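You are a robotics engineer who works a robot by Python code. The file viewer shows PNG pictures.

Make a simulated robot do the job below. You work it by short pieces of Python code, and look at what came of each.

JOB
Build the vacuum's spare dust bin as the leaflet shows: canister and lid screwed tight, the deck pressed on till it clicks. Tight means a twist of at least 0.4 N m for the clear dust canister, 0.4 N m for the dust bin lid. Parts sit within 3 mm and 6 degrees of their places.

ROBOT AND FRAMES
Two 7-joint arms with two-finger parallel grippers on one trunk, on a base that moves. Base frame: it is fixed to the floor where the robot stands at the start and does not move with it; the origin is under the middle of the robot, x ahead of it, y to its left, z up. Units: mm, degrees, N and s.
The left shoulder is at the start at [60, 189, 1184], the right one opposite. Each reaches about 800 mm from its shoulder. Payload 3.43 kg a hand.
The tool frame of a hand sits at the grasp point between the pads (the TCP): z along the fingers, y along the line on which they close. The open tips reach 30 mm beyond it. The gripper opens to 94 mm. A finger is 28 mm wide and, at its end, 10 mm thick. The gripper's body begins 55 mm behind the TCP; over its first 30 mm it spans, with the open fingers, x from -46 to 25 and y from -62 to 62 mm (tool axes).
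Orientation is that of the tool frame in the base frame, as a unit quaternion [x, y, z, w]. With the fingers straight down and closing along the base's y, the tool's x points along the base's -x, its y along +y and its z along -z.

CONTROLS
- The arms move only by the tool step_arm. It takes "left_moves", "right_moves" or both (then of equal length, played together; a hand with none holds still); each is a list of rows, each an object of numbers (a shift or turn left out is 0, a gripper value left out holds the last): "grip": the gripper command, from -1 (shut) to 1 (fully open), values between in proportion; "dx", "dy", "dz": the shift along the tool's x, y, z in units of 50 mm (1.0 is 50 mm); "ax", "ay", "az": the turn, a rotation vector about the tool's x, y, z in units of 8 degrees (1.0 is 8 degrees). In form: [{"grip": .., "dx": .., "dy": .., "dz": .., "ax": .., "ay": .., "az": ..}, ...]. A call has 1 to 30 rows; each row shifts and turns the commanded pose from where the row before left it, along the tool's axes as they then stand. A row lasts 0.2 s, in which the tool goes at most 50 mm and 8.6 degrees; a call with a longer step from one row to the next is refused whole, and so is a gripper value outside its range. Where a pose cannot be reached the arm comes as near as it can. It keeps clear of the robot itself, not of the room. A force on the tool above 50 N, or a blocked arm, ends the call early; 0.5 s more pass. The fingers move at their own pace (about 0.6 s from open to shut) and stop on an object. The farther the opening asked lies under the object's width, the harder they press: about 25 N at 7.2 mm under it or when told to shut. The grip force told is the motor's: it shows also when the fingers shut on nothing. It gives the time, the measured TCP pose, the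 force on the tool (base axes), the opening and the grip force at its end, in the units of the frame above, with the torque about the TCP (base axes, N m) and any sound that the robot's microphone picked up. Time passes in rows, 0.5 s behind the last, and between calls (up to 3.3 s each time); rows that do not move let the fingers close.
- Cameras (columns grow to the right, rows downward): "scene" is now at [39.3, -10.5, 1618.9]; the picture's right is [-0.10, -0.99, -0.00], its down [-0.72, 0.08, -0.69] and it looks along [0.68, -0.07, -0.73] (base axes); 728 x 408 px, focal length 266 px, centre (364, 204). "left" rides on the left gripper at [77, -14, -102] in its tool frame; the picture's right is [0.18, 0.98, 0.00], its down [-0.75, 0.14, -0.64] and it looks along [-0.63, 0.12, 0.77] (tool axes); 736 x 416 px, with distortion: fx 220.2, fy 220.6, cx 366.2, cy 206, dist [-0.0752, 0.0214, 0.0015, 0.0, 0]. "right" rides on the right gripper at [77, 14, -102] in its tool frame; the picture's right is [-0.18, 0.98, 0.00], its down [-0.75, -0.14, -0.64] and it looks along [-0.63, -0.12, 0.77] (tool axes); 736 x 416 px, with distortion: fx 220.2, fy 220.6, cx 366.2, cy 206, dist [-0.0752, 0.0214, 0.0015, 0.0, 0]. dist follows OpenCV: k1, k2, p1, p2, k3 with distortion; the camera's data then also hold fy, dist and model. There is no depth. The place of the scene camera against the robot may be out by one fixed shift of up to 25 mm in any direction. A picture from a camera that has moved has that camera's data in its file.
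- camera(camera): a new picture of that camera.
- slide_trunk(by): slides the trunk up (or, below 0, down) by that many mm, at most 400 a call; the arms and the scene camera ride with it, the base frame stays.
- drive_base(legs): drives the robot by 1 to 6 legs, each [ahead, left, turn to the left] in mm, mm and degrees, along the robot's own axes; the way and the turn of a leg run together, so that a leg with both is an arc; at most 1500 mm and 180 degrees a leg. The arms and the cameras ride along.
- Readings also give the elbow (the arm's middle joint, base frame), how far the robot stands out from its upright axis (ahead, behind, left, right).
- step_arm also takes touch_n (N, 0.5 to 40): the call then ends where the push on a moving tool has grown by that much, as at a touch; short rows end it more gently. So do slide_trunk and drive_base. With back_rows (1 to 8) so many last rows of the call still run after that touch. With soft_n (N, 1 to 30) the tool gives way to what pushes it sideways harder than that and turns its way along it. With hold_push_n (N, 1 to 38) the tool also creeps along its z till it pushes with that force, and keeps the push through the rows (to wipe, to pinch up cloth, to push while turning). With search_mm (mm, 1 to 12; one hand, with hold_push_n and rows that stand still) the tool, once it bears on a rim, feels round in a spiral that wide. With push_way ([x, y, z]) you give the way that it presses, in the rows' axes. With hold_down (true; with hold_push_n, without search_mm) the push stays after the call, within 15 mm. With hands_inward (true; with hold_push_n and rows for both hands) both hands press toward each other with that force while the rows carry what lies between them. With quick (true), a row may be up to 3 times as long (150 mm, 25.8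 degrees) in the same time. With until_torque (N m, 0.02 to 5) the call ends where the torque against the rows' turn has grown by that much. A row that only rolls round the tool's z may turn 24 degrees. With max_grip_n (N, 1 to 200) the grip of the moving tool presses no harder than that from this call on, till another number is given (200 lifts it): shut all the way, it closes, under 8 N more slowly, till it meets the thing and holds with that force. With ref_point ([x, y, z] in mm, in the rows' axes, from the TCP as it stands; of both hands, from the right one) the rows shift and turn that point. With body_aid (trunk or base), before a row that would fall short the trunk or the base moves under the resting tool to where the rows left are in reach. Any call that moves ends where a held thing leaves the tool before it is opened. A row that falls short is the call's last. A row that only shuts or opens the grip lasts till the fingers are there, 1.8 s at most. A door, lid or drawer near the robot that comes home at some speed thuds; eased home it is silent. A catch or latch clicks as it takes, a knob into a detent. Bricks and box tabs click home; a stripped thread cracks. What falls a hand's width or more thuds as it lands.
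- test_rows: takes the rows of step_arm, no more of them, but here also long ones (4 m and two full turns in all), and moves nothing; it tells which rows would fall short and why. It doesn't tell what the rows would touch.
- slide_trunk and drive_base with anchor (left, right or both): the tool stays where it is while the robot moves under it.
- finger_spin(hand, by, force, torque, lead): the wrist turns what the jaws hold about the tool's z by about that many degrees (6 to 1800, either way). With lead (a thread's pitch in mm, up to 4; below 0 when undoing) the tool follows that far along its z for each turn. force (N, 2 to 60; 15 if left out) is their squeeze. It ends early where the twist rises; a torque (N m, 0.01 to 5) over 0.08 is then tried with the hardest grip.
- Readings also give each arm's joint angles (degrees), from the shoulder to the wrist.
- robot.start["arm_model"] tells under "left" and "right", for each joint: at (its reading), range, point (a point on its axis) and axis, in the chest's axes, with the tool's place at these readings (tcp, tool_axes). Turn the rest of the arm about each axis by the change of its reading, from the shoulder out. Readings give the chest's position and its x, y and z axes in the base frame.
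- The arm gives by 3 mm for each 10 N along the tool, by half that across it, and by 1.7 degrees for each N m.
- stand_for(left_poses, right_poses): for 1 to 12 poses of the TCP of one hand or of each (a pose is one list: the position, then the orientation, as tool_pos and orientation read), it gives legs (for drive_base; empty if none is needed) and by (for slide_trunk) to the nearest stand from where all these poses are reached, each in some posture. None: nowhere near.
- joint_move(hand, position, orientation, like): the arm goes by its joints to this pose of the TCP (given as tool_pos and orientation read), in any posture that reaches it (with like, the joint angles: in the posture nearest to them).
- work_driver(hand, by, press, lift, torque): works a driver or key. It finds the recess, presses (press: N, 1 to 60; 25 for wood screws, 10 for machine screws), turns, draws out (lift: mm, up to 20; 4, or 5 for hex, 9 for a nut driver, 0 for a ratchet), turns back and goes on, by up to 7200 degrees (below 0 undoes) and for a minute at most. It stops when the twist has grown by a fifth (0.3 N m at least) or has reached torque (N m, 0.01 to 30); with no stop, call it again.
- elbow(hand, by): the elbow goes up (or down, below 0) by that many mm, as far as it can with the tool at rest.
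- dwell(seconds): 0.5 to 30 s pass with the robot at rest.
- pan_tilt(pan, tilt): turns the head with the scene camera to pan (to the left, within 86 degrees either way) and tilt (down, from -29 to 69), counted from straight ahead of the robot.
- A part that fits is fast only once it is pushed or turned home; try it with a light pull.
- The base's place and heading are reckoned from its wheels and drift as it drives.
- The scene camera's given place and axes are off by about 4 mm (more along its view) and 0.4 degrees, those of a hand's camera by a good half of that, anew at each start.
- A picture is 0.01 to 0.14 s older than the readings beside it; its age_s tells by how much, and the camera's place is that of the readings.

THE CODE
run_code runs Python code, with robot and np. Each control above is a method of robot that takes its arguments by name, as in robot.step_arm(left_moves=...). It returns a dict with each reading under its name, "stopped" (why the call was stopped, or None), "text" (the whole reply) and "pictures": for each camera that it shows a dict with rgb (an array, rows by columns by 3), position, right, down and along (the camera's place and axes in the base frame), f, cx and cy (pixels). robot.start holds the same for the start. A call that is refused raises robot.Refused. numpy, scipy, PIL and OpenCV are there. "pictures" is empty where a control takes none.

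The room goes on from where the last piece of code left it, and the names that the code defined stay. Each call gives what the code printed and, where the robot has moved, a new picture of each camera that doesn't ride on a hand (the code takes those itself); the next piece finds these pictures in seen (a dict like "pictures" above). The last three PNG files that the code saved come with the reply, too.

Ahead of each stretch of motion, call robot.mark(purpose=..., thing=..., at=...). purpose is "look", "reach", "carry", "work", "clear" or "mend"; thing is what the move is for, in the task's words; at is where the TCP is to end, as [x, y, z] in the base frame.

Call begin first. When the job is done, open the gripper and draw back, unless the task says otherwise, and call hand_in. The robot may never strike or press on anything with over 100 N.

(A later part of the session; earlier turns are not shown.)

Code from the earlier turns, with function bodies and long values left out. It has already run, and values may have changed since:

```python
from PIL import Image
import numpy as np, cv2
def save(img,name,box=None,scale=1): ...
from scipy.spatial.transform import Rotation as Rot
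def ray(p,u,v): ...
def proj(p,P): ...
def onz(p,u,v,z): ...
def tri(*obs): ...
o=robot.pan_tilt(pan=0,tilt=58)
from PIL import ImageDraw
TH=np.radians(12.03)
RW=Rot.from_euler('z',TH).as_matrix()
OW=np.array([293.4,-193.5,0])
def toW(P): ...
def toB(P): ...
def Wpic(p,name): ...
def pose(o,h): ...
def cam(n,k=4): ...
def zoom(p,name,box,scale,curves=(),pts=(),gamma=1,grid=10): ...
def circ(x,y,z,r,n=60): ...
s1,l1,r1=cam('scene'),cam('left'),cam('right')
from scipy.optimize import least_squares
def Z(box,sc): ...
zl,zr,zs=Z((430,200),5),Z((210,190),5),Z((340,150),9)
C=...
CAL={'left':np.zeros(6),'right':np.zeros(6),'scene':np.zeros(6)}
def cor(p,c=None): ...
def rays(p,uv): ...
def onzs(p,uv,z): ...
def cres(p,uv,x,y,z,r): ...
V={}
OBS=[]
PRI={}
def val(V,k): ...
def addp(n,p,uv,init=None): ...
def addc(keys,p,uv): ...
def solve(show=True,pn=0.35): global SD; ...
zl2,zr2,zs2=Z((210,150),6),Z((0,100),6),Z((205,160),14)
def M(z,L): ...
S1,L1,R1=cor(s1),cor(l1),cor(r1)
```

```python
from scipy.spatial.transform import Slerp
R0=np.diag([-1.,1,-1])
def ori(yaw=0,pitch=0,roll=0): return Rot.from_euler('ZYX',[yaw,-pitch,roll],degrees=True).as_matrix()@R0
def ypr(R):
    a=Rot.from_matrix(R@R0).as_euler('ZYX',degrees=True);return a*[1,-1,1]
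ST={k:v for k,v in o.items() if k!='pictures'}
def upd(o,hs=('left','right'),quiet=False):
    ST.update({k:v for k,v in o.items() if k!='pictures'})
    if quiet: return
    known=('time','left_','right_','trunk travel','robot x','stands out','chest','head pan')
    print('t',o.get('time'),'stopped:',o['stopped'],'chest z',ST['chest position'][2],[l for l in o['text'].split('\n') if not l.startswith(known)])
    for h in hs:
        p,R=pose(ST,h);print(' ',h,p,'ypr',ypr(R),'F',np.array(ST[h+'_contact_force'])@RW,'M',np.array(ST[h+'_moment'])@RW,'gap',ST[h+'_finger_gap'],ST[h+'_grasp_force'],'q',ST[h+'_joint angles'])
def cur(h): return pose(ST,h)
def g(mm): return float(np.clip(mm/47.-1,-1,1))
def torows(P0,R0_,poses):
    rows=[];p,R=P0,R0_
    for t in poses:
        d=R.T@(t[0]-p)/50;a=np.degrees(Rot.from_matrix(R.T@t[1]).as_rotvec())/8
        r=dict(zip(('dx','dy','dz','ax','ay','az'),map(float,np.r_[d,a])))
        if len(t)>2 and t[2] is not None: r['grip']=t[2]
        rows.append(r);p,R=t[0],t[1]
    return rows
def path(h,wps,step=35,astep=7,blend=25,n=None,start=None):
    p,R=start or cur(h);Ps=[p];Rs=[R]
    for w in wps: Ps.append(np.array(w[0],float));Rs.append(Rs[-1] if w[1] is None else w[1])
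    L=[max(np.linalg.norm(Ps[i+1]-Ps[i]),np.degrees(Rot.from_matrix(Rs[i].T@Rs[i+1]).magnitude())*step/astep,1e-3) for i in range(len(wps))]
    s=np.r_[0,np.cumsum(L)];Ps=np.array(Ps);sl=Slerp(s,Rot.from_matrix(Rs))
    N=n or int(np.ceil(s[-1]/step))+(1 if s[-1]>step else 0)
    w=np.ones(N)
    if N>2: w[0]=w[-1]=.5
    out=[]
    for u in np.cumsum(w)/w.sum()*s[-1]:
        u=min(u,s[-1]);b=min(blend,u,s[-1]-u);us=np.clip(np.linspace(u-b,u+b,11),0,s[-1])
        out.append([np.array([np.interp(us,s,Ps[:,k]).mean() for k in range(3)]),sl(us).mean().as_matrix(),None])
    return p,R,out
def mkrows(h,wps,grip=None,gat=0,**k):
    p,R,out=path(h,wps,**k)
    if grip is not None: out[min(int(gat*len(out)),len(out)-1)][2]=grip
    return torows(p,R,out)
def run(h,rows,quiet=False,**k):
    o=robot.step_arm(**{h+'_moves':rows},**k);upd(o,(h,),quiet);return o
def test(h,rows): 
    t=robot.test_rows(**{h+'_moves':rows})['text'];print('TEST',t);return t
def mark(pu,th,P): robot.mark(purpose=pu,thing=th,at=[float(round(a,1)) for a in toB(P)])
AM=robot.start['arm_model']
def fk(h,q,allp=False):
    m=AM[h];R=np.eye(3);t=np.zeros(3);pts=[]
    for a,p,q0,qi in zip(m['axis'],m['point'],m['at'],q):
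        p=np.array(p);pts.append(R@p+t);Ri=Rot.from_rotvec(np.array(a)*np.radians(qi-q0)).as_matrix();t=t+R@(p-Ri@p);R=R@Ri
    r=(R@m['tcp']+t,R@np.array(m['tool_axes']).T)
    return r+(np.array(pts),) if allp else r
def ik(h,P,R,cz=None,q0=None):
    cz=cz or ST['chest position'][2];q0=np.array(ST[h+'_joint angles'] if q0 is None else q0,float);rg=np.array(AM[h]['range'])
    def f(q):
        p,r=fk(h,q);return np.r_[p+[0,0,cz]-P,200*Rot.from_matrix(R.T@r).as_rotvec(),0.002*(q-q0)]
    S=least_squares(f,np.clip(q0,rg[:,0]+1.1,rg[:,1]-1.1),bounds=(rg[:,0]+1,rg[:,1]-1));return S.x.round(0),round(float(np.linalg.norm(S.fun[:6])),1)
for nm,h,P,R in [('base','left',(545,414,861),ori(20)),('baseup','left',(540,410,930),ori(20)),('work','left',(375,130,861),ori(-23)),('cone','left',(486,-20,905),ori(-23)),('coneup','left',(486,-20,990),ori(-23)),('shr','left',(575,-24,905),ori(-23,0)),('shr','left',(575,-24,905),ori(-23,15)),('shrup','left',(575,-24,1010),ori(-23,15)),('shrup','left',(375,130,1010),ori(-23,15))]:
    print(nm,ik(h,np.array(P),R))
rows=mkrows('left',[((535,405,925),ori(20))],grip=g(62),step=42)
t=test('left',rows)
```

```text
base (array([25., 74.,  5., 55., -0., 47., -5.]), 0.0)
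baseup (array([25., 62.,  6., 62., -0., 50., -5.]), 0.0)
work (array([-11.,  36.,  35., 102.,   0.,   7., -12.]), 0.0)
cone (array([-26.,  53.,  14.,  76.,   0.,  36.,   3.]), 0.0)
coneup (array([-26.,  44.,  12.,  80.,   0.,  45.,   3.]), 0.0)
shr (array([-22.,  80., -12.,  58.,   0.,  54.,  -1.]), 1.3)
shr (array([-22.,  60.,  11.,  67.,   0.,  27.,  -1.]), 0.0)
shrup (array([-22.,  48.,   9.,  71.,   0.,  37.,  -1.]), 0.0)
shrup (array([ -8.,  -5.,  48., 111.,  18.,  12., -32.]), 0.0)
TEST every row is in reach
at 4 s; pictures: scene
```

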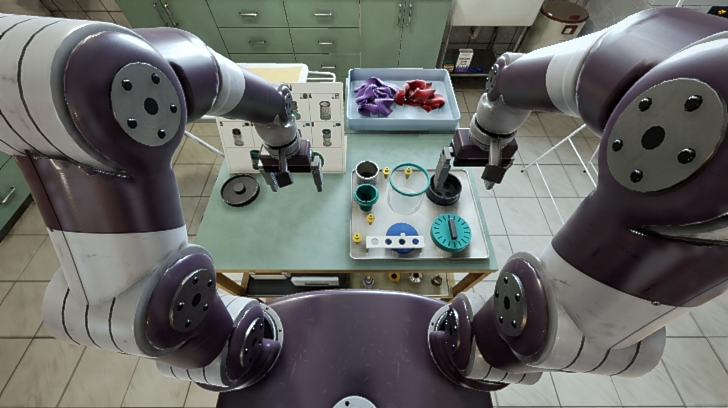

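```python
mark('reach','dust bin base',(545,414,861))
run('left',rows)
l2=cam('left');s2=cam('scene')
cv=[circ(V['basex'],V['basey'],V['bossz'],V['bossr']),circ(V['basex'],V['basey'],V['rimz'],V['rimro'])]
zoom(cor(l2),'l.png',(0,0,736,416),2,grid=50)
zoom(cor(l2),'l2.png',(250,170,490,380),6,curves=cv,gamma=0.7)
zoom(s2,'s.png',(260,75,360,180),10)
```

```text
t 6.9 stopped: None chest z 1184.4 ["left joints allow a turn about the tool's z of: [160.0, -170.0]"]
  left [535.03 405.8  925.1 ] ypr [20.02 -0.11  0.03] F [-0.43 -0.11  1.  ] M [-0.02  0.04  0.02] gap 62.0 0.0 q [24.5, 58.9, 10.6, 63.1, 0.0, 47.3, -4.4]
at 7 s; pictures: scene, l.png, l2.png, s.png
```

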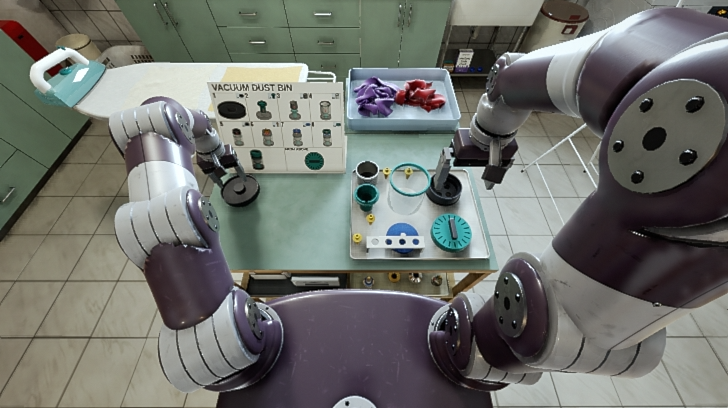

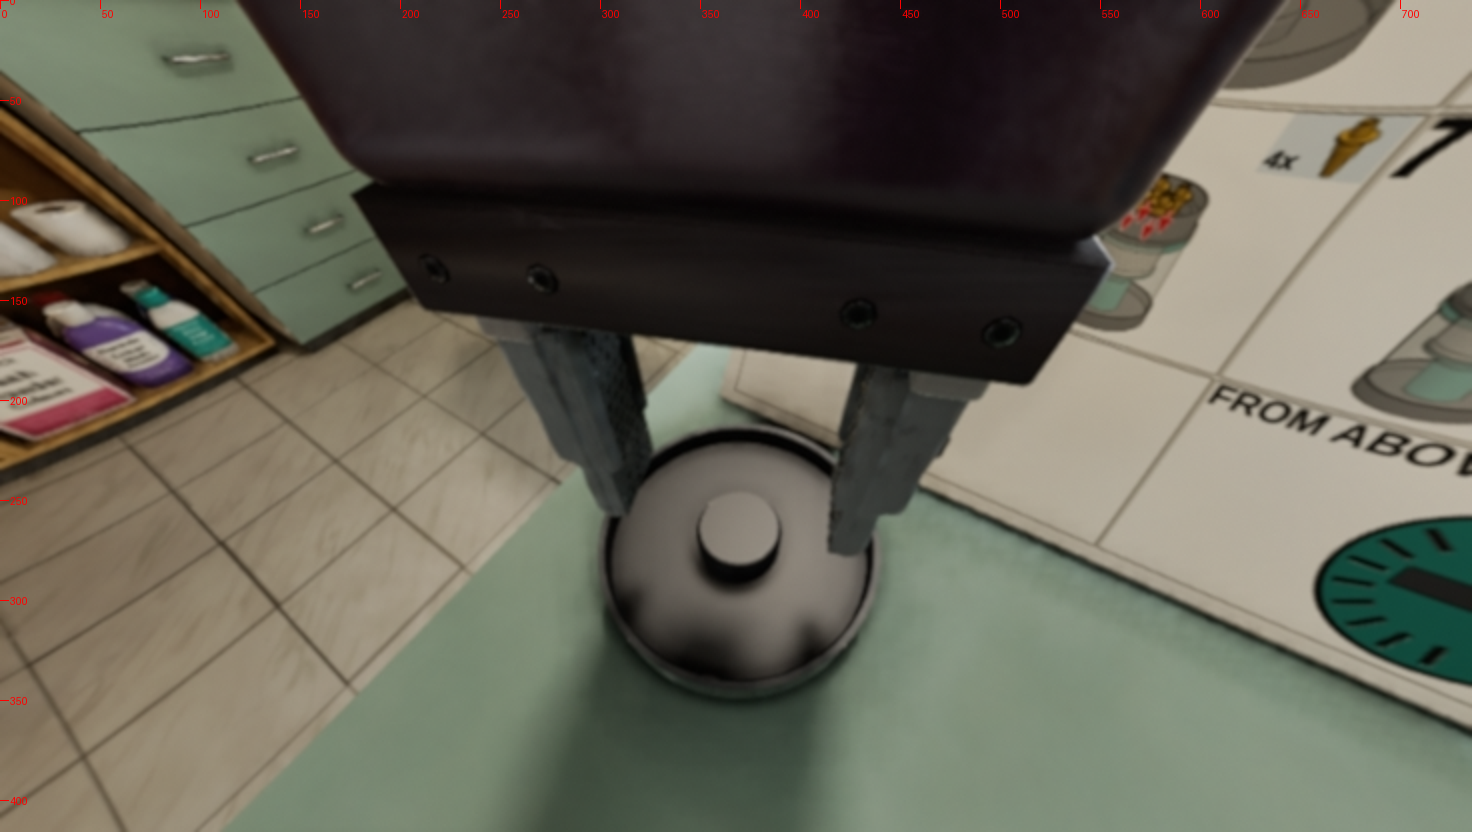

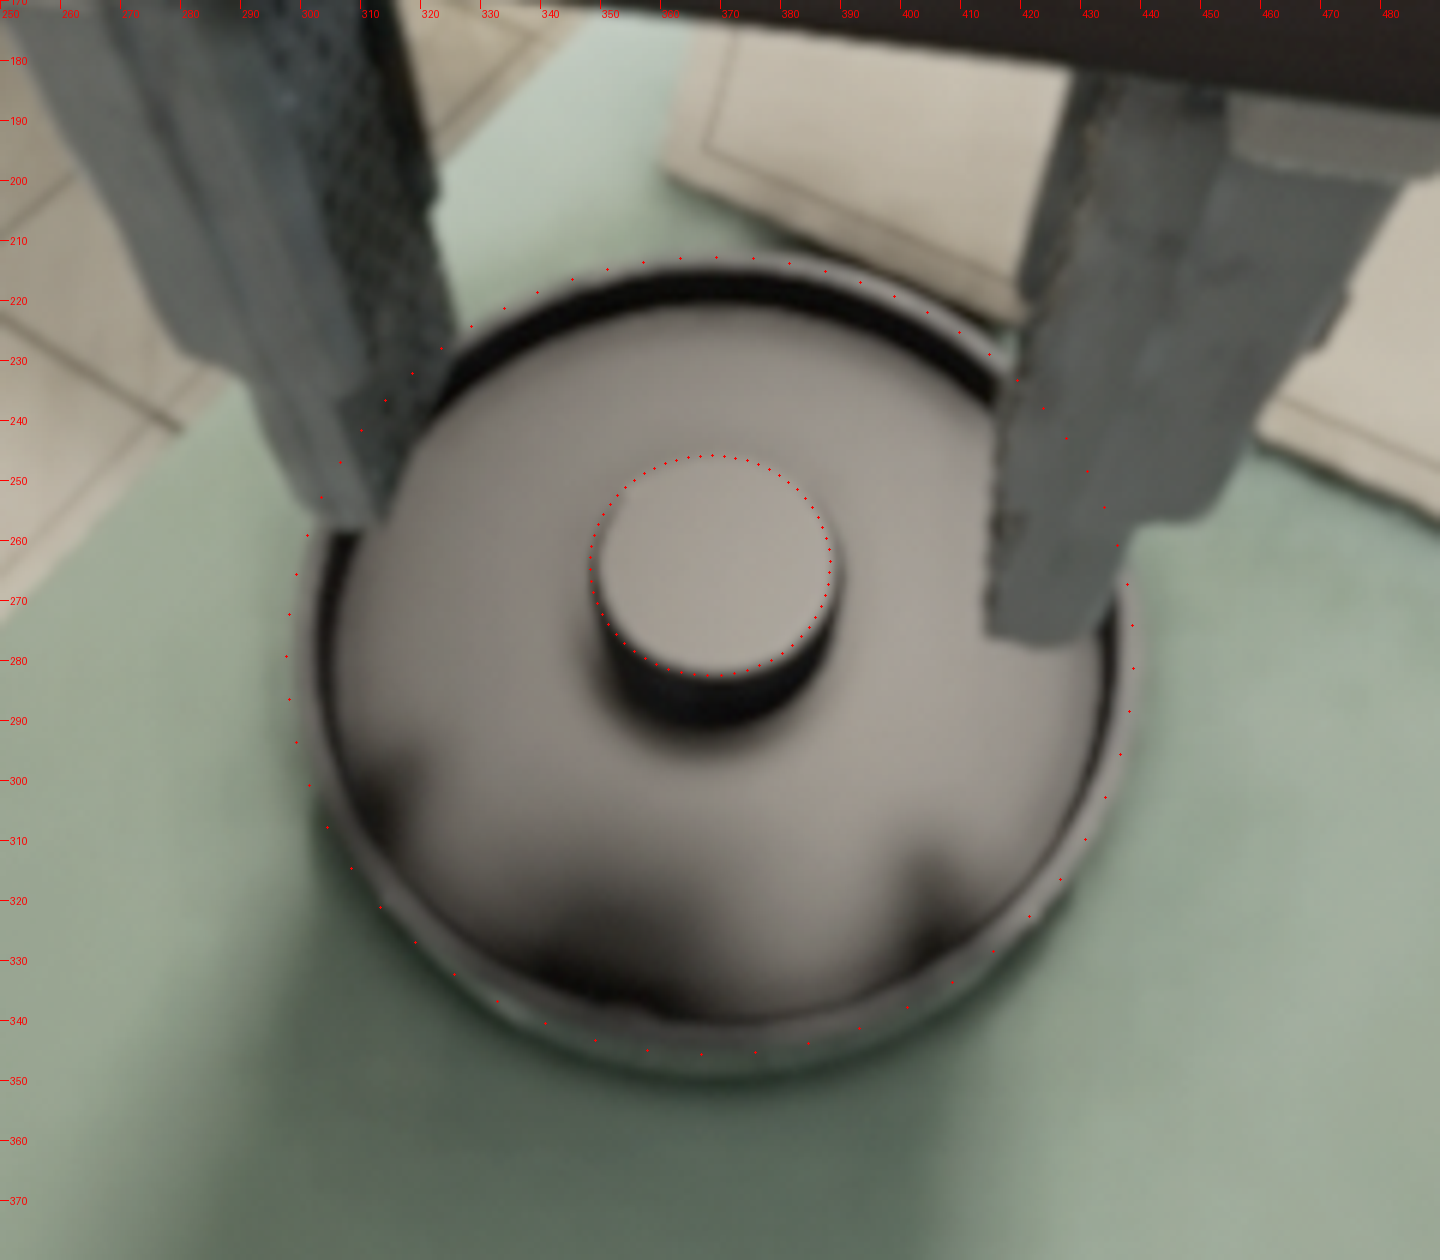

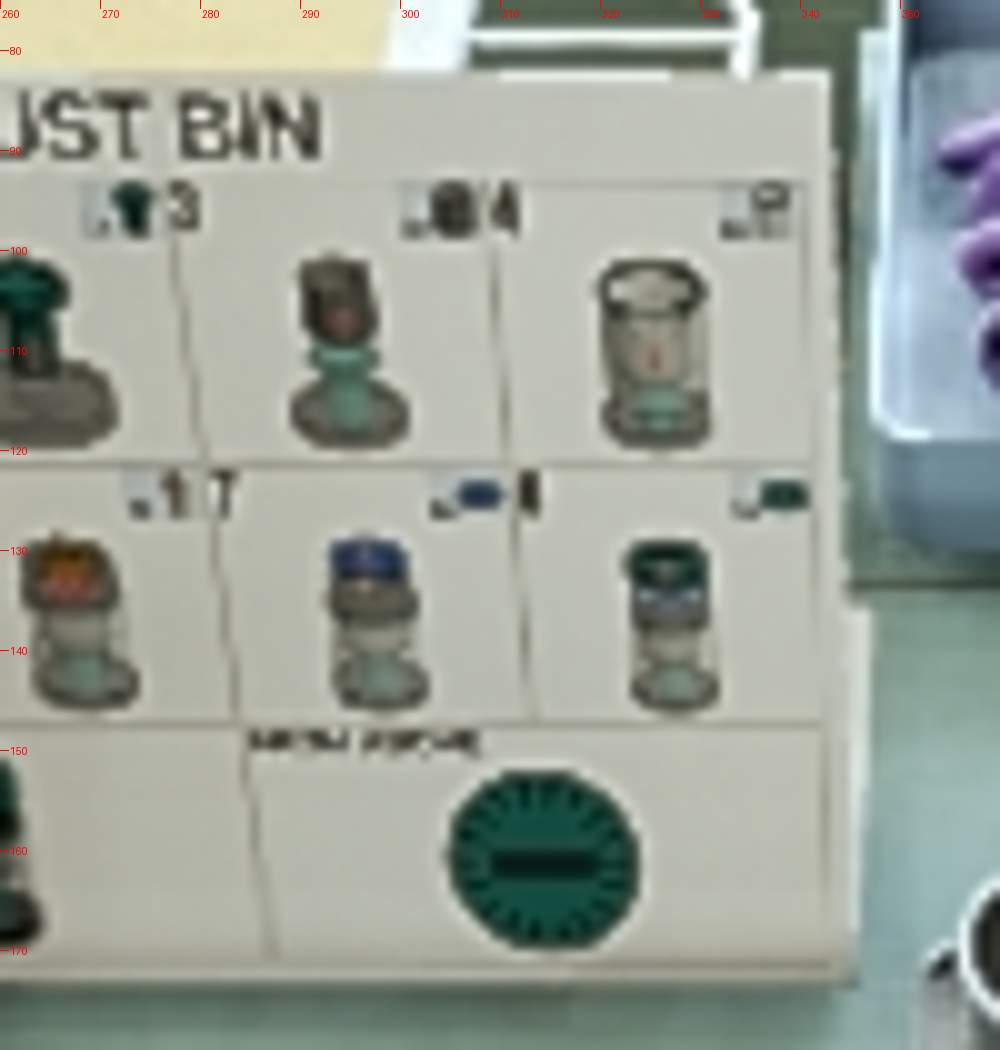

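```python
from scipy.ndimage import map_coordinates,gaussian_filter1d
def edges(p,x,y,z,r,arcs=((0,360),),w=2.5,sign=0,n=48,thr=3,ch=None):
    q=cor(p);img=p['rgb'].astype(float)
    if ch is not None: img=(img@np.array(ch,float))[...,None]
    out=[];ss=np.arange(-w-1,w+1.01,.1)
    for a0,a1 in arcs:
        for t in np.radians(np.arange(a0,a1,360/n)):
            a,b=proj(q,[[x+r*np.cos(t),y+r*np.sin(t),z],[x+r*np.cos(t+.01),y+r*np.sin(t+.01),z]]);T=(b-a)/np.linalg.norm(b-a);N=np.array([T[1],-T[0]])
            if N@(proj(q,[x+1.02*r*np.cos(t),y+1.02*r*np.sin(t),z])[0]-a)<0:N=-N
            uv=a+ss[:,None]*N
            if uv.min()<1 or uv[:,0].max()>img.shape[1]-1 or uv[:,1].max()>img.shape[0]-1: continue
            pr=np.stack([np.mean([map_coordinates(img[...,c],[uv[:,1]-.5+k*T[1],uv[:,0]-.5+k*T[0]],order=1) for k in(-1,-.5,0,.5,1)],0) for c in range(img.shape[2])],1)
            d=gaussian_filter1d(pr,5,axis=0,order=1)*10
            m=(np.linalg.norm(d,axis=1)/np.sqrt(d.shape[1]) if sign==0 else sign*d.mean(1))[10:-10];i=m.argmax()
            if 0<i<len(m)-1 and m[i]>thr: out.append(uv[i+10])
    return np.array(out)
def auto(keys,p,**k):
    uv=edges(p,*[val(V,a) for a in keys],**k);print(keys[2:],p['name'],len(uv))
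    if len(uv)>2: addc(keys,p,uv)
    return uv
def fitc(p,uv,x,y,z,r,free='xyr'):
    a=dict(x=x,y=y,z=z,r=r);q=cor(p)
    S=least_squares(lambda v:cres(q,uv,**{**a,**dict(zip(free,v))}),[a[k] for k in free],loss='soft_l1',f_scale=.4)
    a.update(zip(free,S.x));return np.array([a[k] for k in 'xyzr']),round(float(np.sqrt(np.mean(S.fun**2))),2),len(uv)
def cv_(*keys): return circ(*[val(V,k) for k in keys])
V.update(floorz=829,rimri=61)
auto(('basex','basey','bossz','bossr'),l2,arcs=((100,300),),sign=-1)
z=Z((250,170),6)
addc(('basex','basey','rimz','rimri'),l2,M(z,[(460,370),(540,312),(620,280),(720,266),(820,277),(910,312),(990,370),(1118,670),(1103,770),(316,650),(328,745)]))
addc(('basex','basey','floorz','rimri'),l2,M(z,[(460,405),(540,348),(620,316),(720,303),(820,316),(910,352),(980,402),(1100,680),(334,650)]))
addp('leaf',s2,(260+54.4,75+86.2))
solve(('base','boss','rim','tab','floor'))
OBS[-3:-1]=[]
auto(('basex','basey','rimz','rimri'),l2,arcs=((-35,55),(90,125),(255,280)),sign=1,w=1.5)
auto(('basex','basey','floorz','rimri'),l2,arcs=((-35,55),),sign=-1,w=1.5)
solve(('base','boss','rim','tab','floor'))
zoom(cor(l2),'l2.png',(250,170,490,380),6,curves=[cv_('basex','basey','bossz','bossr'),cv_('basex','basey','floorz','bossr'),cv_('basex','basey','rimz','rimri'),cv_('basex','basey','rimz','rimro')],gamma=0.7)
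```

```text
('bossz', 'bossr') left 27
basex=545.3(2.5) basey=413.8(2.0) bossz=846.1(3.5) bossr=17.4(0.3) rimz=839.2(3.7) rimro=63.7(0.7) tabz=823.0(3.6) floorz=828.5(3.8) rimri=60.6(0.8)
{'left': array([ 0.14, -1.53,  3.72, -0.09, -0.08, -0.03]), 'right': array([-0.16,  0.77, -2.72, -0.18,  0.  ,  0.19]), 'scene': array([ 9.74, 10.74,  5.18, -0.08,  0.27, -0.13])}
big res [('left', 'canz', 0.59), ('right', 'canz', 0.55), ('scene', 'canz0', 0.56), ('right', 'conz', 0.5), ('left', 'rimz', 0.63)]
('rimz', 'rimri') left 18
('floorz', 'rimri') left 10
basex=545.6(2.5) basey=413.8(2.0) bossz=845.6(3.5) bossr=17.4(0.3) rimz=838.9(3.7) rimro=63.6(0.6) tabz=822.4(3.6) floorz=827.0(3.8) rimri=60.8(0.8)
{'left': array([-0.06, -1.33,  3.8 , -0.05, -0.  , -0.09]), 'right': array([-0.03,  0.62, -2.88, -0.15,  0.03,  0.16]), 'scene': array([ 9.46, 10.9 ,  4.79, -0.06,  0.31, -0.16])}
big res [('left', 'canz', 0.59), ('right', 'canz', 0.55), ('scene', 'canz0', 0.56), ('right', 'conz', 0.5)]
at 7 s; pictures: l2.png
```

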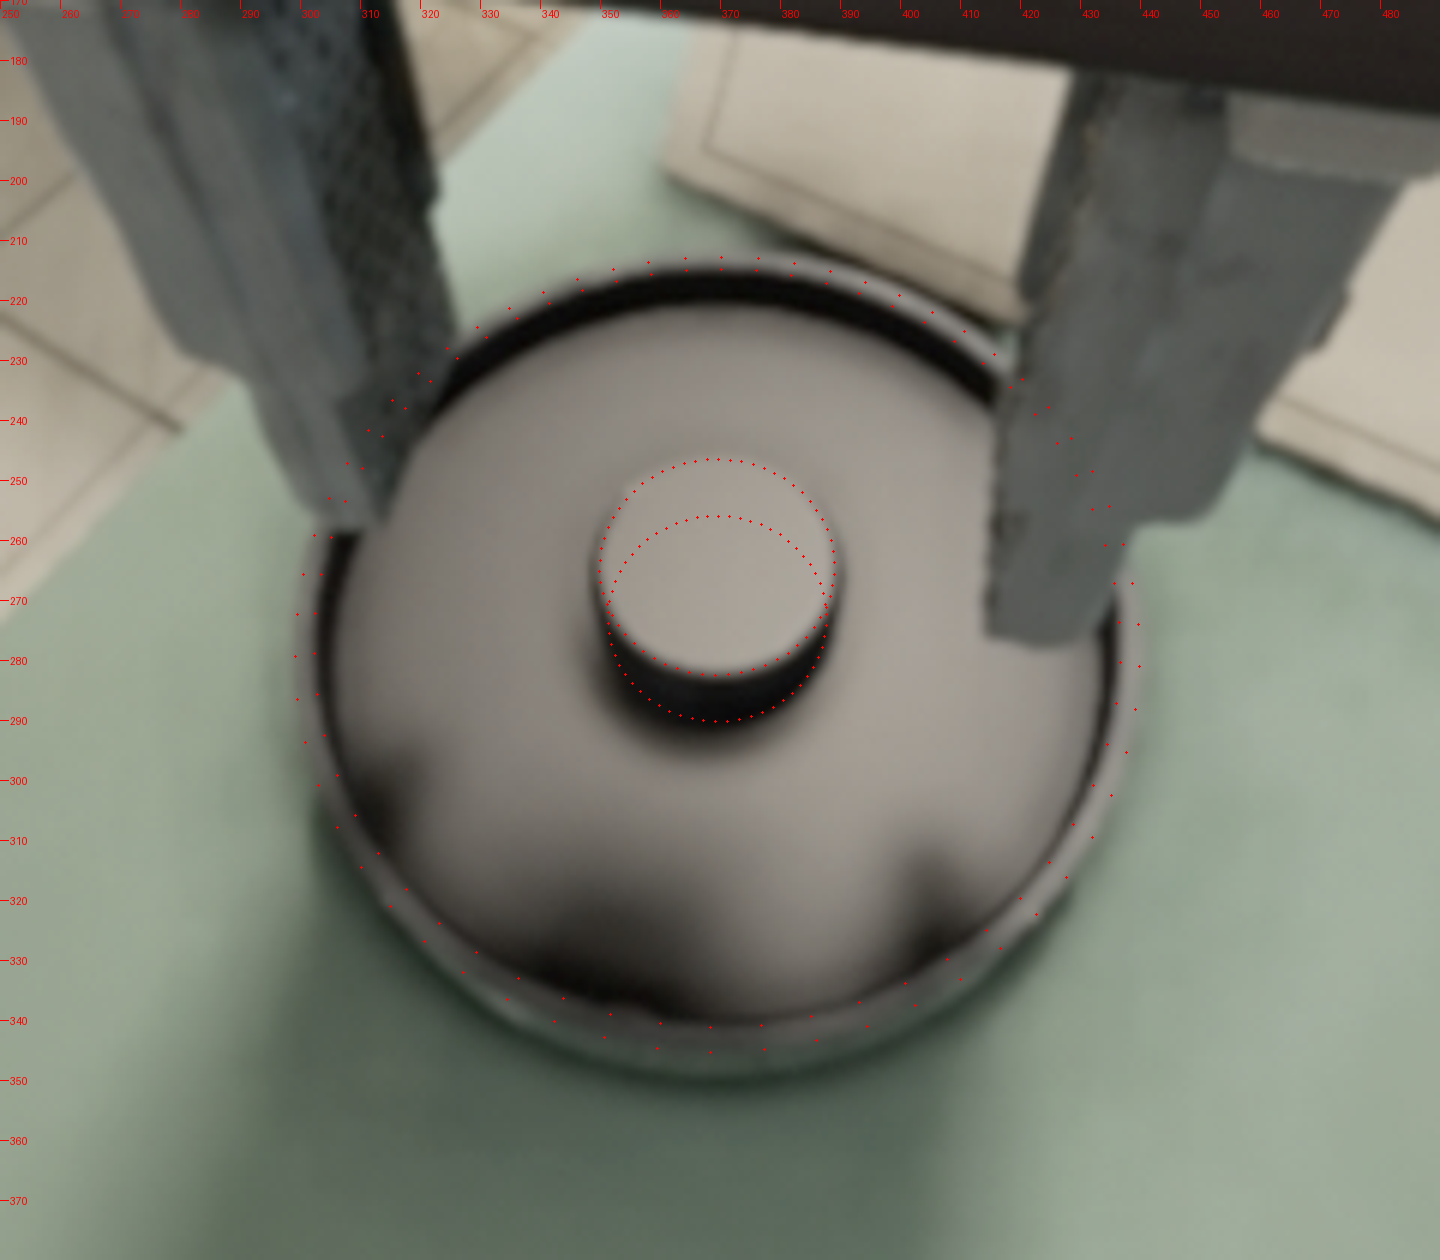

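```python
def tool_of(p,h):
    return p['tool']
l1['tool']=(toW([644.1,26.3,1101.5]),RW.T@Rot.from_quat([-0.105,0.995,0,-0.001]).as_matrix())
r1['tool']=(toW([682.3,-334.8,1167.9]),RW.T@Rot.from_quat([-0.105,0.994,0.001,-0.002]).as_matrix())
l2['tool']=cur('left')
for p in(l1,l2,r1):
    P,R=p['tool'];print(R.T@(p['position']-P),(R.T@p['right']).round(4).tolist(),(R.T@p['along']).round(4).tolist())
def tips(p,gap):
    P,R=p['tool'];return [P+R@[x,y*gap/2,30] for x in(-14,14) for y in(-1,1)]
ims=[]
for p,gp,bs in((l1,94.5,[(265,205),(425,225)]),(l2,62,[(290,205),(395,225)]),(r1,94,[(265,225),(415,200)])):
    for b in bs: ims.append(zoom(cor(p),None,(b[0],b[1],b[0]+48,b[1]+62),10,pts=tips(p,gp),gamma=.7))
def sheet(ims,nc,name):
    w=max(i.width for i in ims);h=max(i.height for i in ims);S=Image.new('RGB',(w*nc,h*(-(-len(ims)//nc))))
    for k,i in enumerate(ims): S.paste(i,(w*(k%nc),h*(k//nc)))
    S.save(name)
sheet(ims[0::2]+ims[1::2],3,'t.png')
```

```text
[  78.08  -13.21 -101.35] [-0.1834, -0.983, -0.0006] [-0.6298, 0.1171, 0.7679]
[  77.64  -13.4  -102.56] [-0.1841, -0.9829, 0.0005] [-0.6316, 0.1187, 0.7661]
[  77.59   15.11 -102.47] [0.1825, -0.9833, -0.0003] [-0.6333, -0.1178, 0.765]
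at 7 s; pictures: t.png
```

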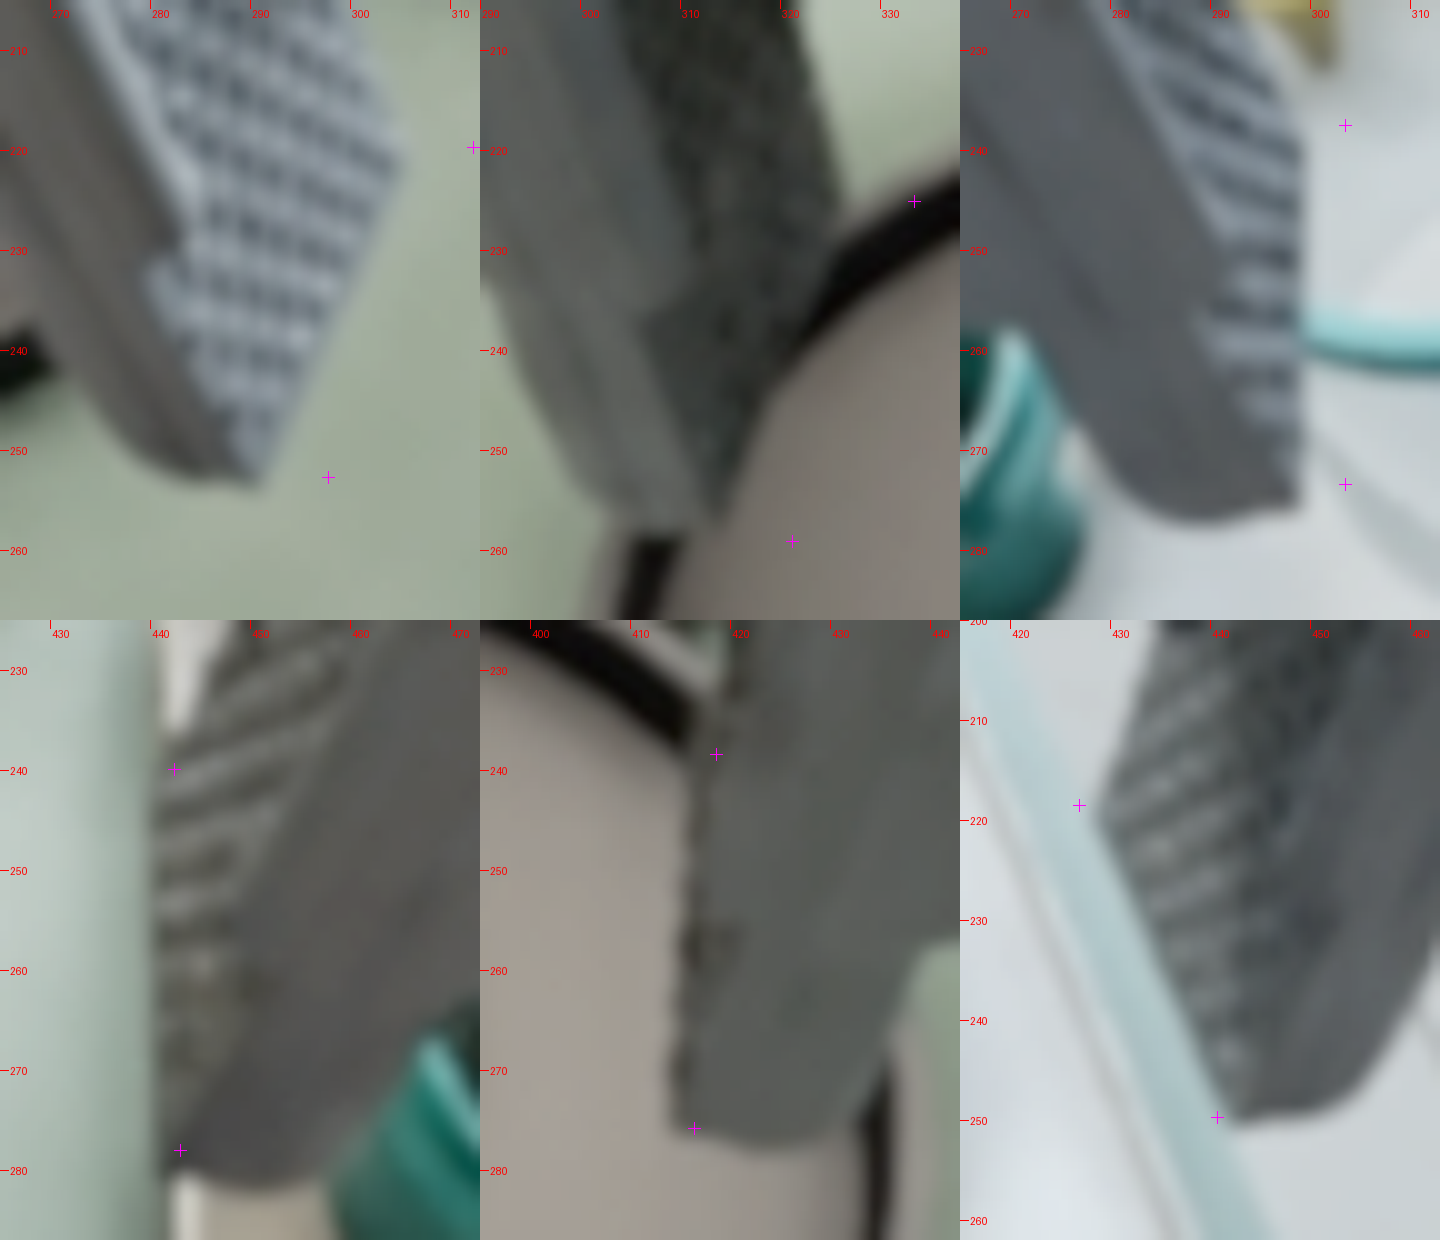

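```python
def nomcam(h):
    sg=1 if h=='left' else -1
    right=np.array([-0.1837*sg,-0.983,0]);al=np.array([-0.6315,0.118*sg,0.7663]);al/=np.linalg.norm(al);right-=al*(al@right);right/=np.linalg.norm(right)
    return np.array([77.4,-14.2*sg,-102.2]),np.stack([right,np.cross(al,right),al],1)
def toolpic(p):
    t,R=nomcam(p['name']);q=dict(p);q['position']=t;q['right'],q['down'],q['along']=R.T;return q
def camtool(p):
    t,R=nomcam(p['name']);Rt=np.stack([p['right'],p['down'],p['along']],1)@R.T
    Rt=Rot.from_matrix(Rt).as_matrix()
    return p['position']-Rt@t,Rt
V.update(fd=1.7,fw=14,fz=30);PRI.update(fd=(1.7,2),fw=(14,.5),fz=(30,.7))
def addf(p,gap,sx,sy,uv): OBS.append(('p',p,np.array(uv,float),(lambda v:sx*v['fw'],lambda v:sy*(gap/2+v['fd']),'fz')))
tl,tr=toolpic(l1),toolpic(r1)
addf(tl,94.3,-1,1,(305.8,221.2));addf(tl,94.3,1,1,(291.2,254.2));addf(tl,94.3,1,-1,(440.5,280));addf(tl,94.3,-1,-1,(440,241))
addf(tl,62,-1,1,(327,225.3));addf(tl,62,1,1,(314,258.9));addf(tl,62,1,-1,(413.7,276.2))
addf(tr,94.1,-1,1,(299.6,239.2));addf(tr,94.1,1,1,(299.2,276));addf(tr,94.1,-1,-1,(428.3,219.5));addf(tr,94.1,1,-1,(442.3,250.8))
solve()
print(camtool(l2)[0],ypr(camtool(l2)[1]),camtool(l1)[0],ypr(camtool(l1)[1]))
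```

```text
Atopx=352.0(0.9) Atopy=6.4(0.7) Atopz=877.8(1.8) Btopx=418.0(1.0) Btopy=-34.5(0.8) Btopz=878.5(1.9) Btipx=419.1(1.1) Btipy=-34.8(0.8) Btipz=821.7(2.1) h1x=338.4(0.9) h1y=-45.9(0.8) h1z=866.2(1.8) h2x=338.3(1.0) h2y=-86.0(0.8) h2z=866.2(1.8) rBLx=355.9(0.9) rBLy=-21.3(0.8) rBLz=866.0(1.9) rFLx=320.2(0.9) rFLy=-21.1(0.8) rFLz=866.1(1.8) rBRx=356.9(1.1) rBRy=-191.0(0.9) rBRz=866.3(1.9) knobx=367.9(1.1) knoby=-133.3(0.9) knobz=850.4(1.9) Dtipx=604.9(1.8) Dtipy=-168.6(1.2) Dtipz=819.8(2.4) leafx=648.8(2.0) leafy=162.3(1.2) leafz=863.7(2.5) Ctipx=604.1(3.6) Ctipy=-93.3(1.2) Ctipz=822.3(4.9) tFRx=268.8(1.4) tFRy=-411.8(2.4) tFRz=822.6(4.6) canx=506.4(1.2) cany=-150.4(0.8) canz=953.3(1.8) canro=61.5(0.4) canz0=824.9(2.0) canr0=56.5(0.3) conx=486.9(1.1) cony=-21.7(0.7) conz=900.3(1.8) conri=30.5(0.2) basex=547.2(1.3) basey=412.2(0.9) bossz=844.9(2.4) bossr=17.3(0.2) rimz=838.3(2.6) rimro=63.3(0.6) tabz=821.6(2.5) floorz=826.5(2.7) rimri=60.6(0.7) fd=1.2(0.4) fw=13.9(0.1) fz=29.9(0.7)
{'left': array([ 2.12, -1.04,  5.18,  0.01,  0.01,  0.02]), 'right': array([-0.15, -0.29, -0.93, -0.19,  0.07,  0.18]), 'scene': array([10.91,  9.55,  7.64, -0.09,  0.29, -0.12])}
big res [('left', 'canz', 0.59), ('right', 'canz', 0.55), ('scene', 'canz0', 0.56), ('scene', 'tabz', 0.51), ('left', 'fz', 0.53), ('left', 'fz', 0.52)]
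[534.52 406.57 925.49] [20.04 -0.09  0.07] [ 387.91  142.74 1100.47] [ 0.   -0.24 -0.04]
at 7 s; pictures: none, as the robot has not moved
```

```python
run('left',mkrows('left',[((547,412,890),ori(20)),((547.2,412.2,861.5),ori(20))],step=22,blend=12))
l3=cam('left');print(camtool(l3)[0],ypr(camtool(l3)[1]))
uv=edges(l3,V['basex'],V['basey'],V['bossz'],V['bossr'],arcs=((100,300),),sign=-1,w=4)
print(fitc(l3,uv,V['basex'],V['basey'],V['bossz'],V['bossr']))
zoom(cor(l3),'l2.png',(240,150,500,380),5,curves=[cv_('basex','basey','bossz','bossr'),cv_('basex','basey','rimz','rimri'),cv_('basex','basey','rimz','rimro')],gamma=0.6)
```

```text
t 8.4 stopped: None chest z 1184.4 ["left joints allow a turn about the tool's z of: [160.0, -170.0]"]
  left [547.99 411.93 861.1 ] ypr [20.02 -0.11  0.03] F [-0.14 -0.17 -0.5 ] M [-0.01  0.02 -0.01] gap 62.0 0.2 q [24.5, 71.3, 8.9, 52.9, 0.0, 46.8, -4.5]
[547.18 412.38 861.76] [19.94 -0.03 -0.02]
(array([547.77, 410.99, 844.92,  17.34]), 0.15, 13)
at 8 s; pictures: scene, l2.png
```

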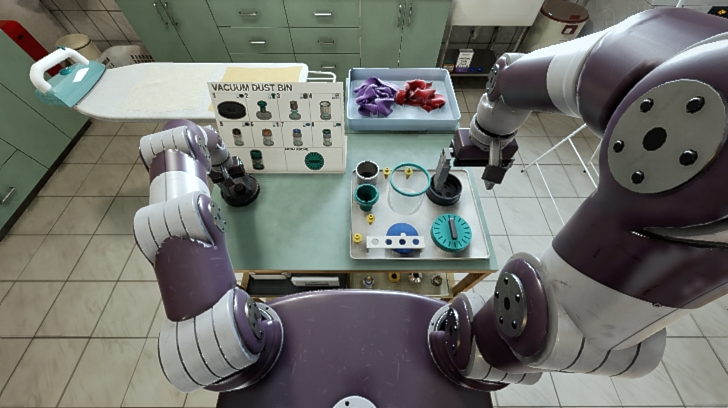

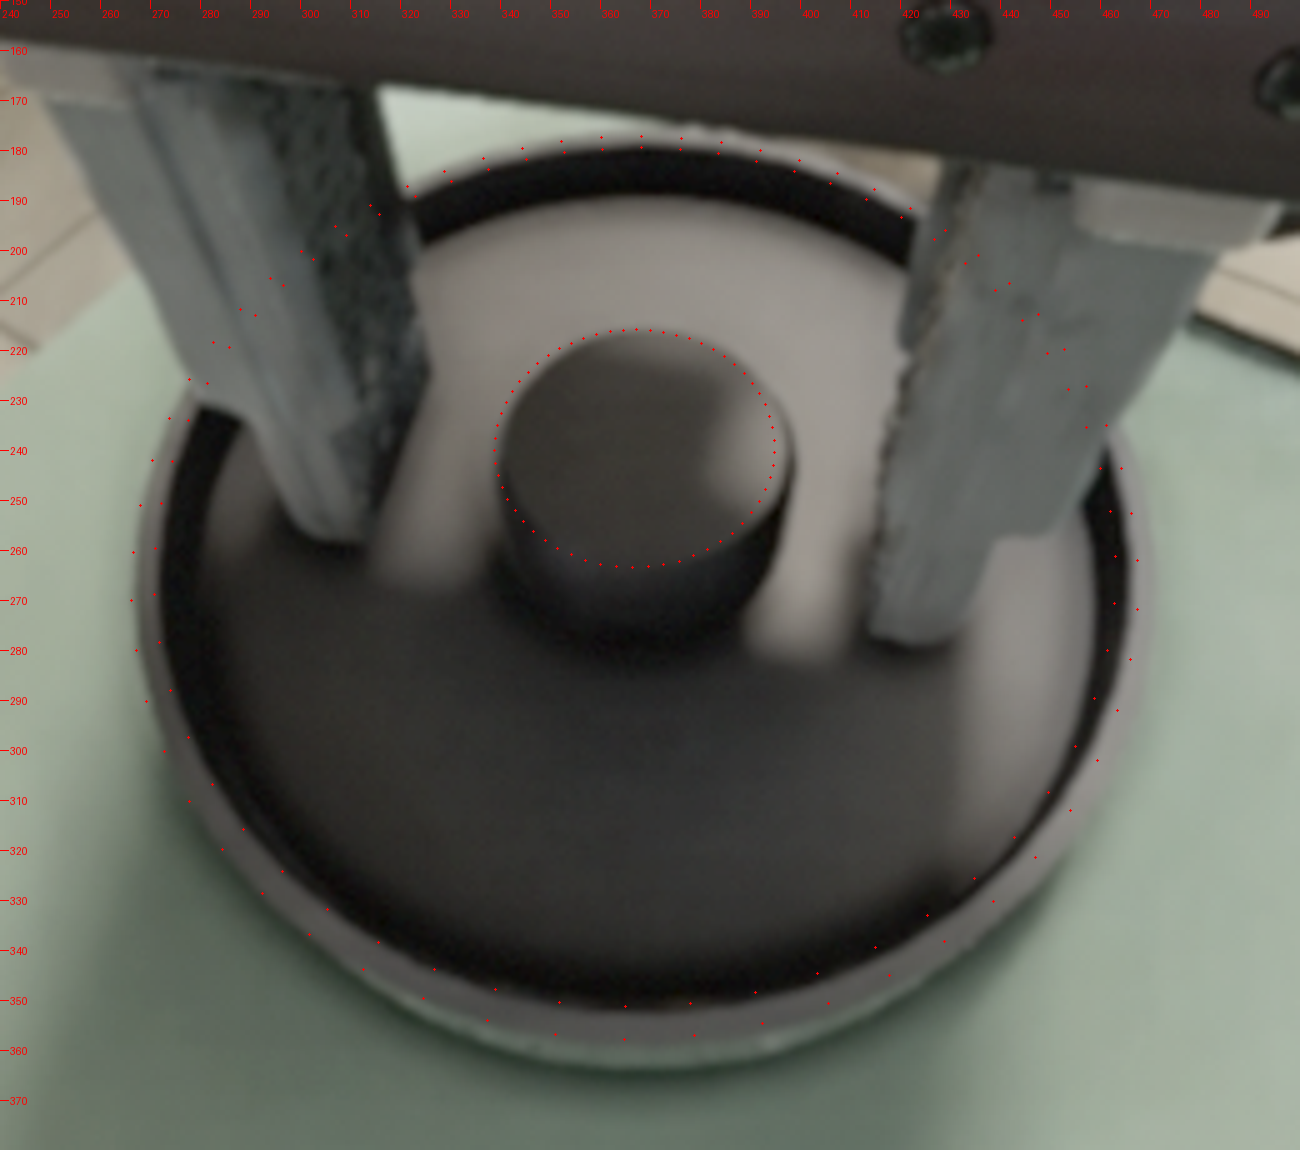

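```python
auto(('basex','basey','rimz','rimri'),l3,arcs=((-20,50),(90,300)),sign=1,w=4,thr=2)
auto(('basex','basey','floorz','rimri'),l3,arcs=((-20,50),),sign=-1,w=3)
auto(('basex','basey','rimz','rimro'),l3,arcs=((90,300),),sign=1,w=3.5,thr=1,ch=(-1,1,0))
auto(('basex','basey','bossz','bossr'),l3,arcs=((-30,110),),sign=1,w=3)
solve(('base','boss','rim','tab','floor','f'),pn=.5)
run('left',[{'grip':-1}])
l4=cam('left');print(camtool(l4)[0],ypr(camtool(l4)[1]))
uv=edges(l4,V['basex'],V['basey'],V['rimz'],V['rimri'],arcs=((0,35),(90,300)),sign=1,w=4,thr=2)
print(fitc(l4,uv,V['basex'],V['basey'],V['rimz'],V['rimri'],'xyz'))
mark('carry','dust bin base',(375,135,861.5))
run('left',[{'dz':-.08},{'dz':-.1},{'dz':-.1}],touch_n=10)
l5=cam('left')
zoom(cor(l5),'l2.png',(240,150,500,380),4,gamma=0.6)
```

```text
('rimz', 'rimri') left 32
('floorz', 'rimri') left 9
('rimz', 'rimro') left 22
('bossz', 'bossr') left 19
basex=546.3(1.0) basey=411.0(0.8) bossz=847.1(1.7) bossr=17.1(0.1) rimz=841.1(1.8) rimro=62.7(0.5) tabz=823.5(1.6) floorz=828.9(1.8) rimri=60.0(0.4) fd=1.2(0.4) fw=14.0(0.1) fz=29.9(0.7)
{'left': array([ 1.96, -0.93,  4.91,  0.07,  0.05,  0.02]), 'right': array([ 0.  , -0.19, -1.1 , -0.16,  0.  ,  0.2 ]), 'scene': array([10.03,  9.96,  8.06, -0.04,  0.33, -0.09])}
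big res [('left', 'canz', 0.59), ('right', 'canz', 0.55), ('scene', 'canz0', 0.56), ('scene', 'tabz', 0.54), ('left', 'rimz', 0.52), ('left', 'fz', 0.53), ('left', 'fz', 0.52), ('left', 'rimz', 0.85), ('left', 'rimz', 0.61)]
t 9.4 stopped: None chest z 1184.3 ["left joints allow a turn about the tool's z of: [160.0, -170.0]"]
  left [548.03 412.13 860.8 ] ypr [20.02 -0.22  0.06] F [ 0.04 -0.31 -0.8 ] M [ 0.02 -0.    0.01] gap 37.2 24.8 q [24.6, 71.5, 8.8, 52.7, 0.0, 47.0, -4.5]
[547.23 412.51 861.57] [19.92 -0.17 -0.03]
(array([545.74, 412.14, 842.22,  59.95]), 0.09, 31)
t 10.5 stopped: None chest z 1184.3 ["left joints allow a turn about the tool's z of: [160.0, -170.0]"]
  left [547.01 411.63 876.3 ] ypr [20.02 -0.22  0.06] F [-0.13  0.34 -1.7 ] M [-0.04  0.01 -0.01] gap 37.2 25.4 q [24.6, 69.1, 9.0, 54.3, 0.0, 47.7, -4.6]
at 11 s; pictures: scene, l2.png
```

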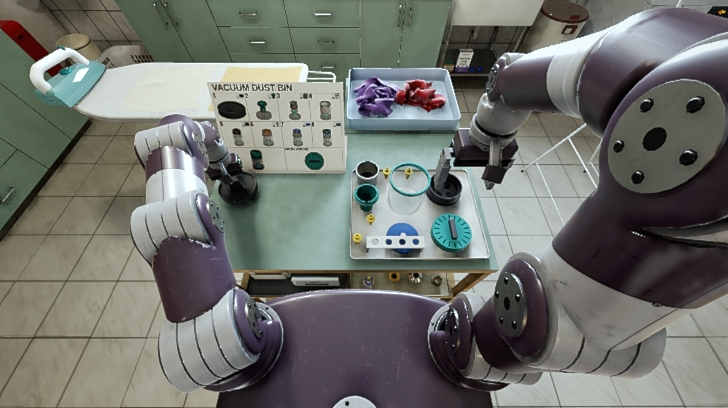

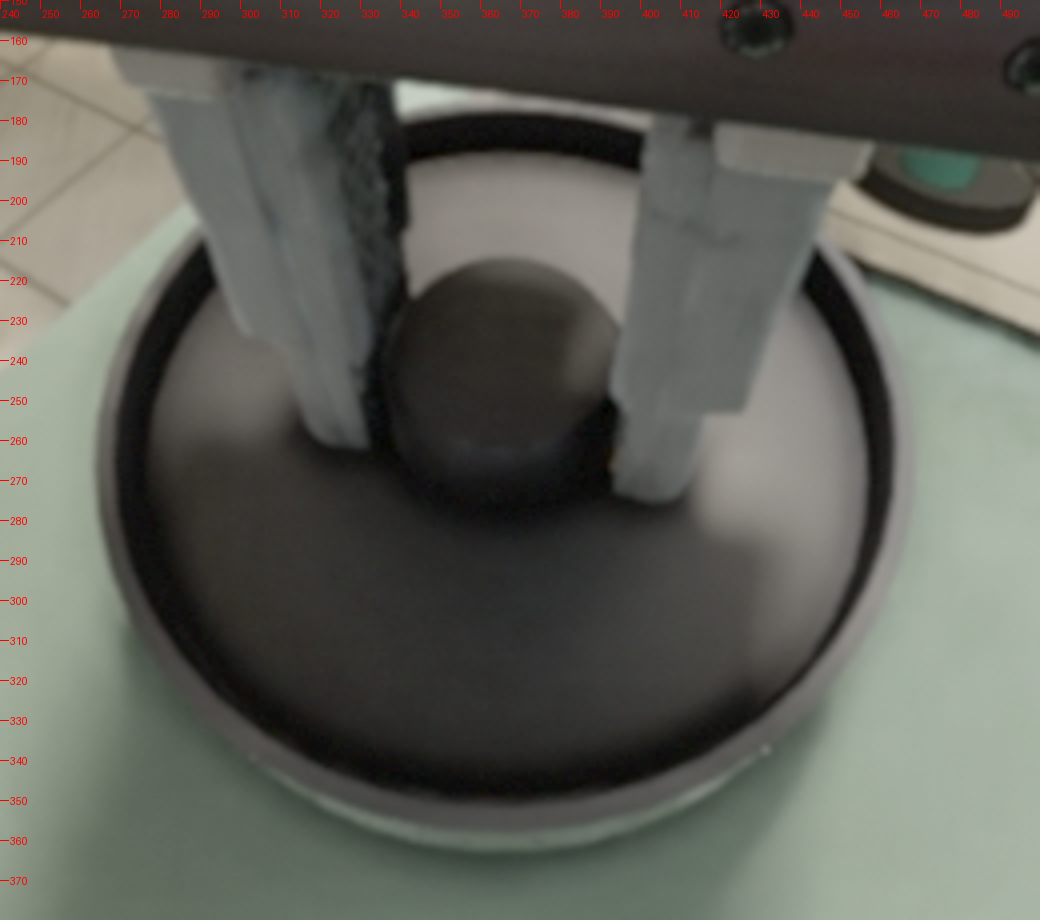

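```python
rows=mkrows('left',[((520,370,888),ori(13)),((395,160,888),ori(-20)),((380,135,869),ori(-23))],step=40,blend=20)
test('left',rows);run('left',rows)
run('left',mkrows('left',[((380,135,860),ori(-23))],step=3),touch_n=3)
l6=cam('left');print(camtool(l6)[0],ypr(camtool(l6)[1]))
zoom(cor(l6),'l.png',(0,0,736,416),2,gamma=0.8,grid=50)
```

```text
TEST every row is in reach
t 12.1 stopped: stopped in row 6 (left hand): the held thing left the tool; the commanded pose is now the measured one chest z 1182.9 ["left joints allow a turn about the tool's z of: [150.0, -180.0]", 'stopped in row 6 (left hand): the held thing left the tool; the commanded pose is now the measured one']
  left [447.72 246.09 888.9 ] ypr [-6.19  0.25  0.33] F [ 0.25 -0.77 -0.1 ] M [0.   0.01 0.04] gap 0.0 18.4 q [8.3, 39.5, 28.1, 91.9, -0.8, 20.0, -13.7]
Traceback (most recent call last):
  File "code16", line 4, in <module>
    run('left',mkrows('left',[((380,135,860),ori(-23))],step=3),touch_n=3)
    ~~~^^^^^^^^^^^^^^^^^^^^^^^^^^^^^^^^^^^^^^^^^^^^^^^^^^^^^^^^^^^^^^^^^^^
  File "code9", line 43, in run
    o=robot.step_arm(**{h+'_moves':rows},**k);upd(o,(h,),quiet);return o
Refused: the rows must be a list of 1 to 30 entries
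at 12 s; pictures: scene
```

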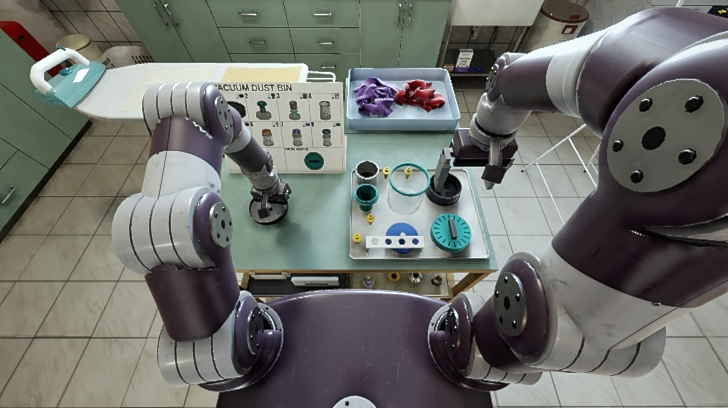

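```python
def run(h,rows,quiet=False,ok=False,**k):
    o=robot.step_arm(**{h+'_moves':rows},**k);upd(o,(h,),quiet and not o['stopped'])
    if o['stopped'] and not(ok or 'touch_n' in k or 'until_torque' in k or 'search_mm' in k): raise RuntimeError(o['stopped'])
    return o
l6=cam('left');s3=cam('scene');r2=cam('right')
zoom(cor(l6),'l.png',(180,100,600,416),3.5,gamma=0.7,grid=20)
zoom(cor(r2),'r.png',(30,230,200,390),8,gamma=0.6,grid=10)
for p in(l4,l5):
    P,R=camtool(p)
    uv=edges(p,P[0]-1.5,P[1],P[2]-19.5,V['rimri'],arcs=((0,35),(90,300)),sign=1,w=4,thr=2)
    f=fitc(p,uv,P[0],P[1],P[2]-20,V['rimri'],'xyz');print(f,R.T@(f[0][:3]-P))
```

```text
(array([545.78, 412.16, 842.27,  59.95]), 0.69, 27) [ 1.42  0.17 19.3 ]
(array([545.35, 412.6 , 857.23,  59.95]), 0.91, 26) [ 1.41  0.21 19.17]
at 12 s; pictures: l.png, r.png
```

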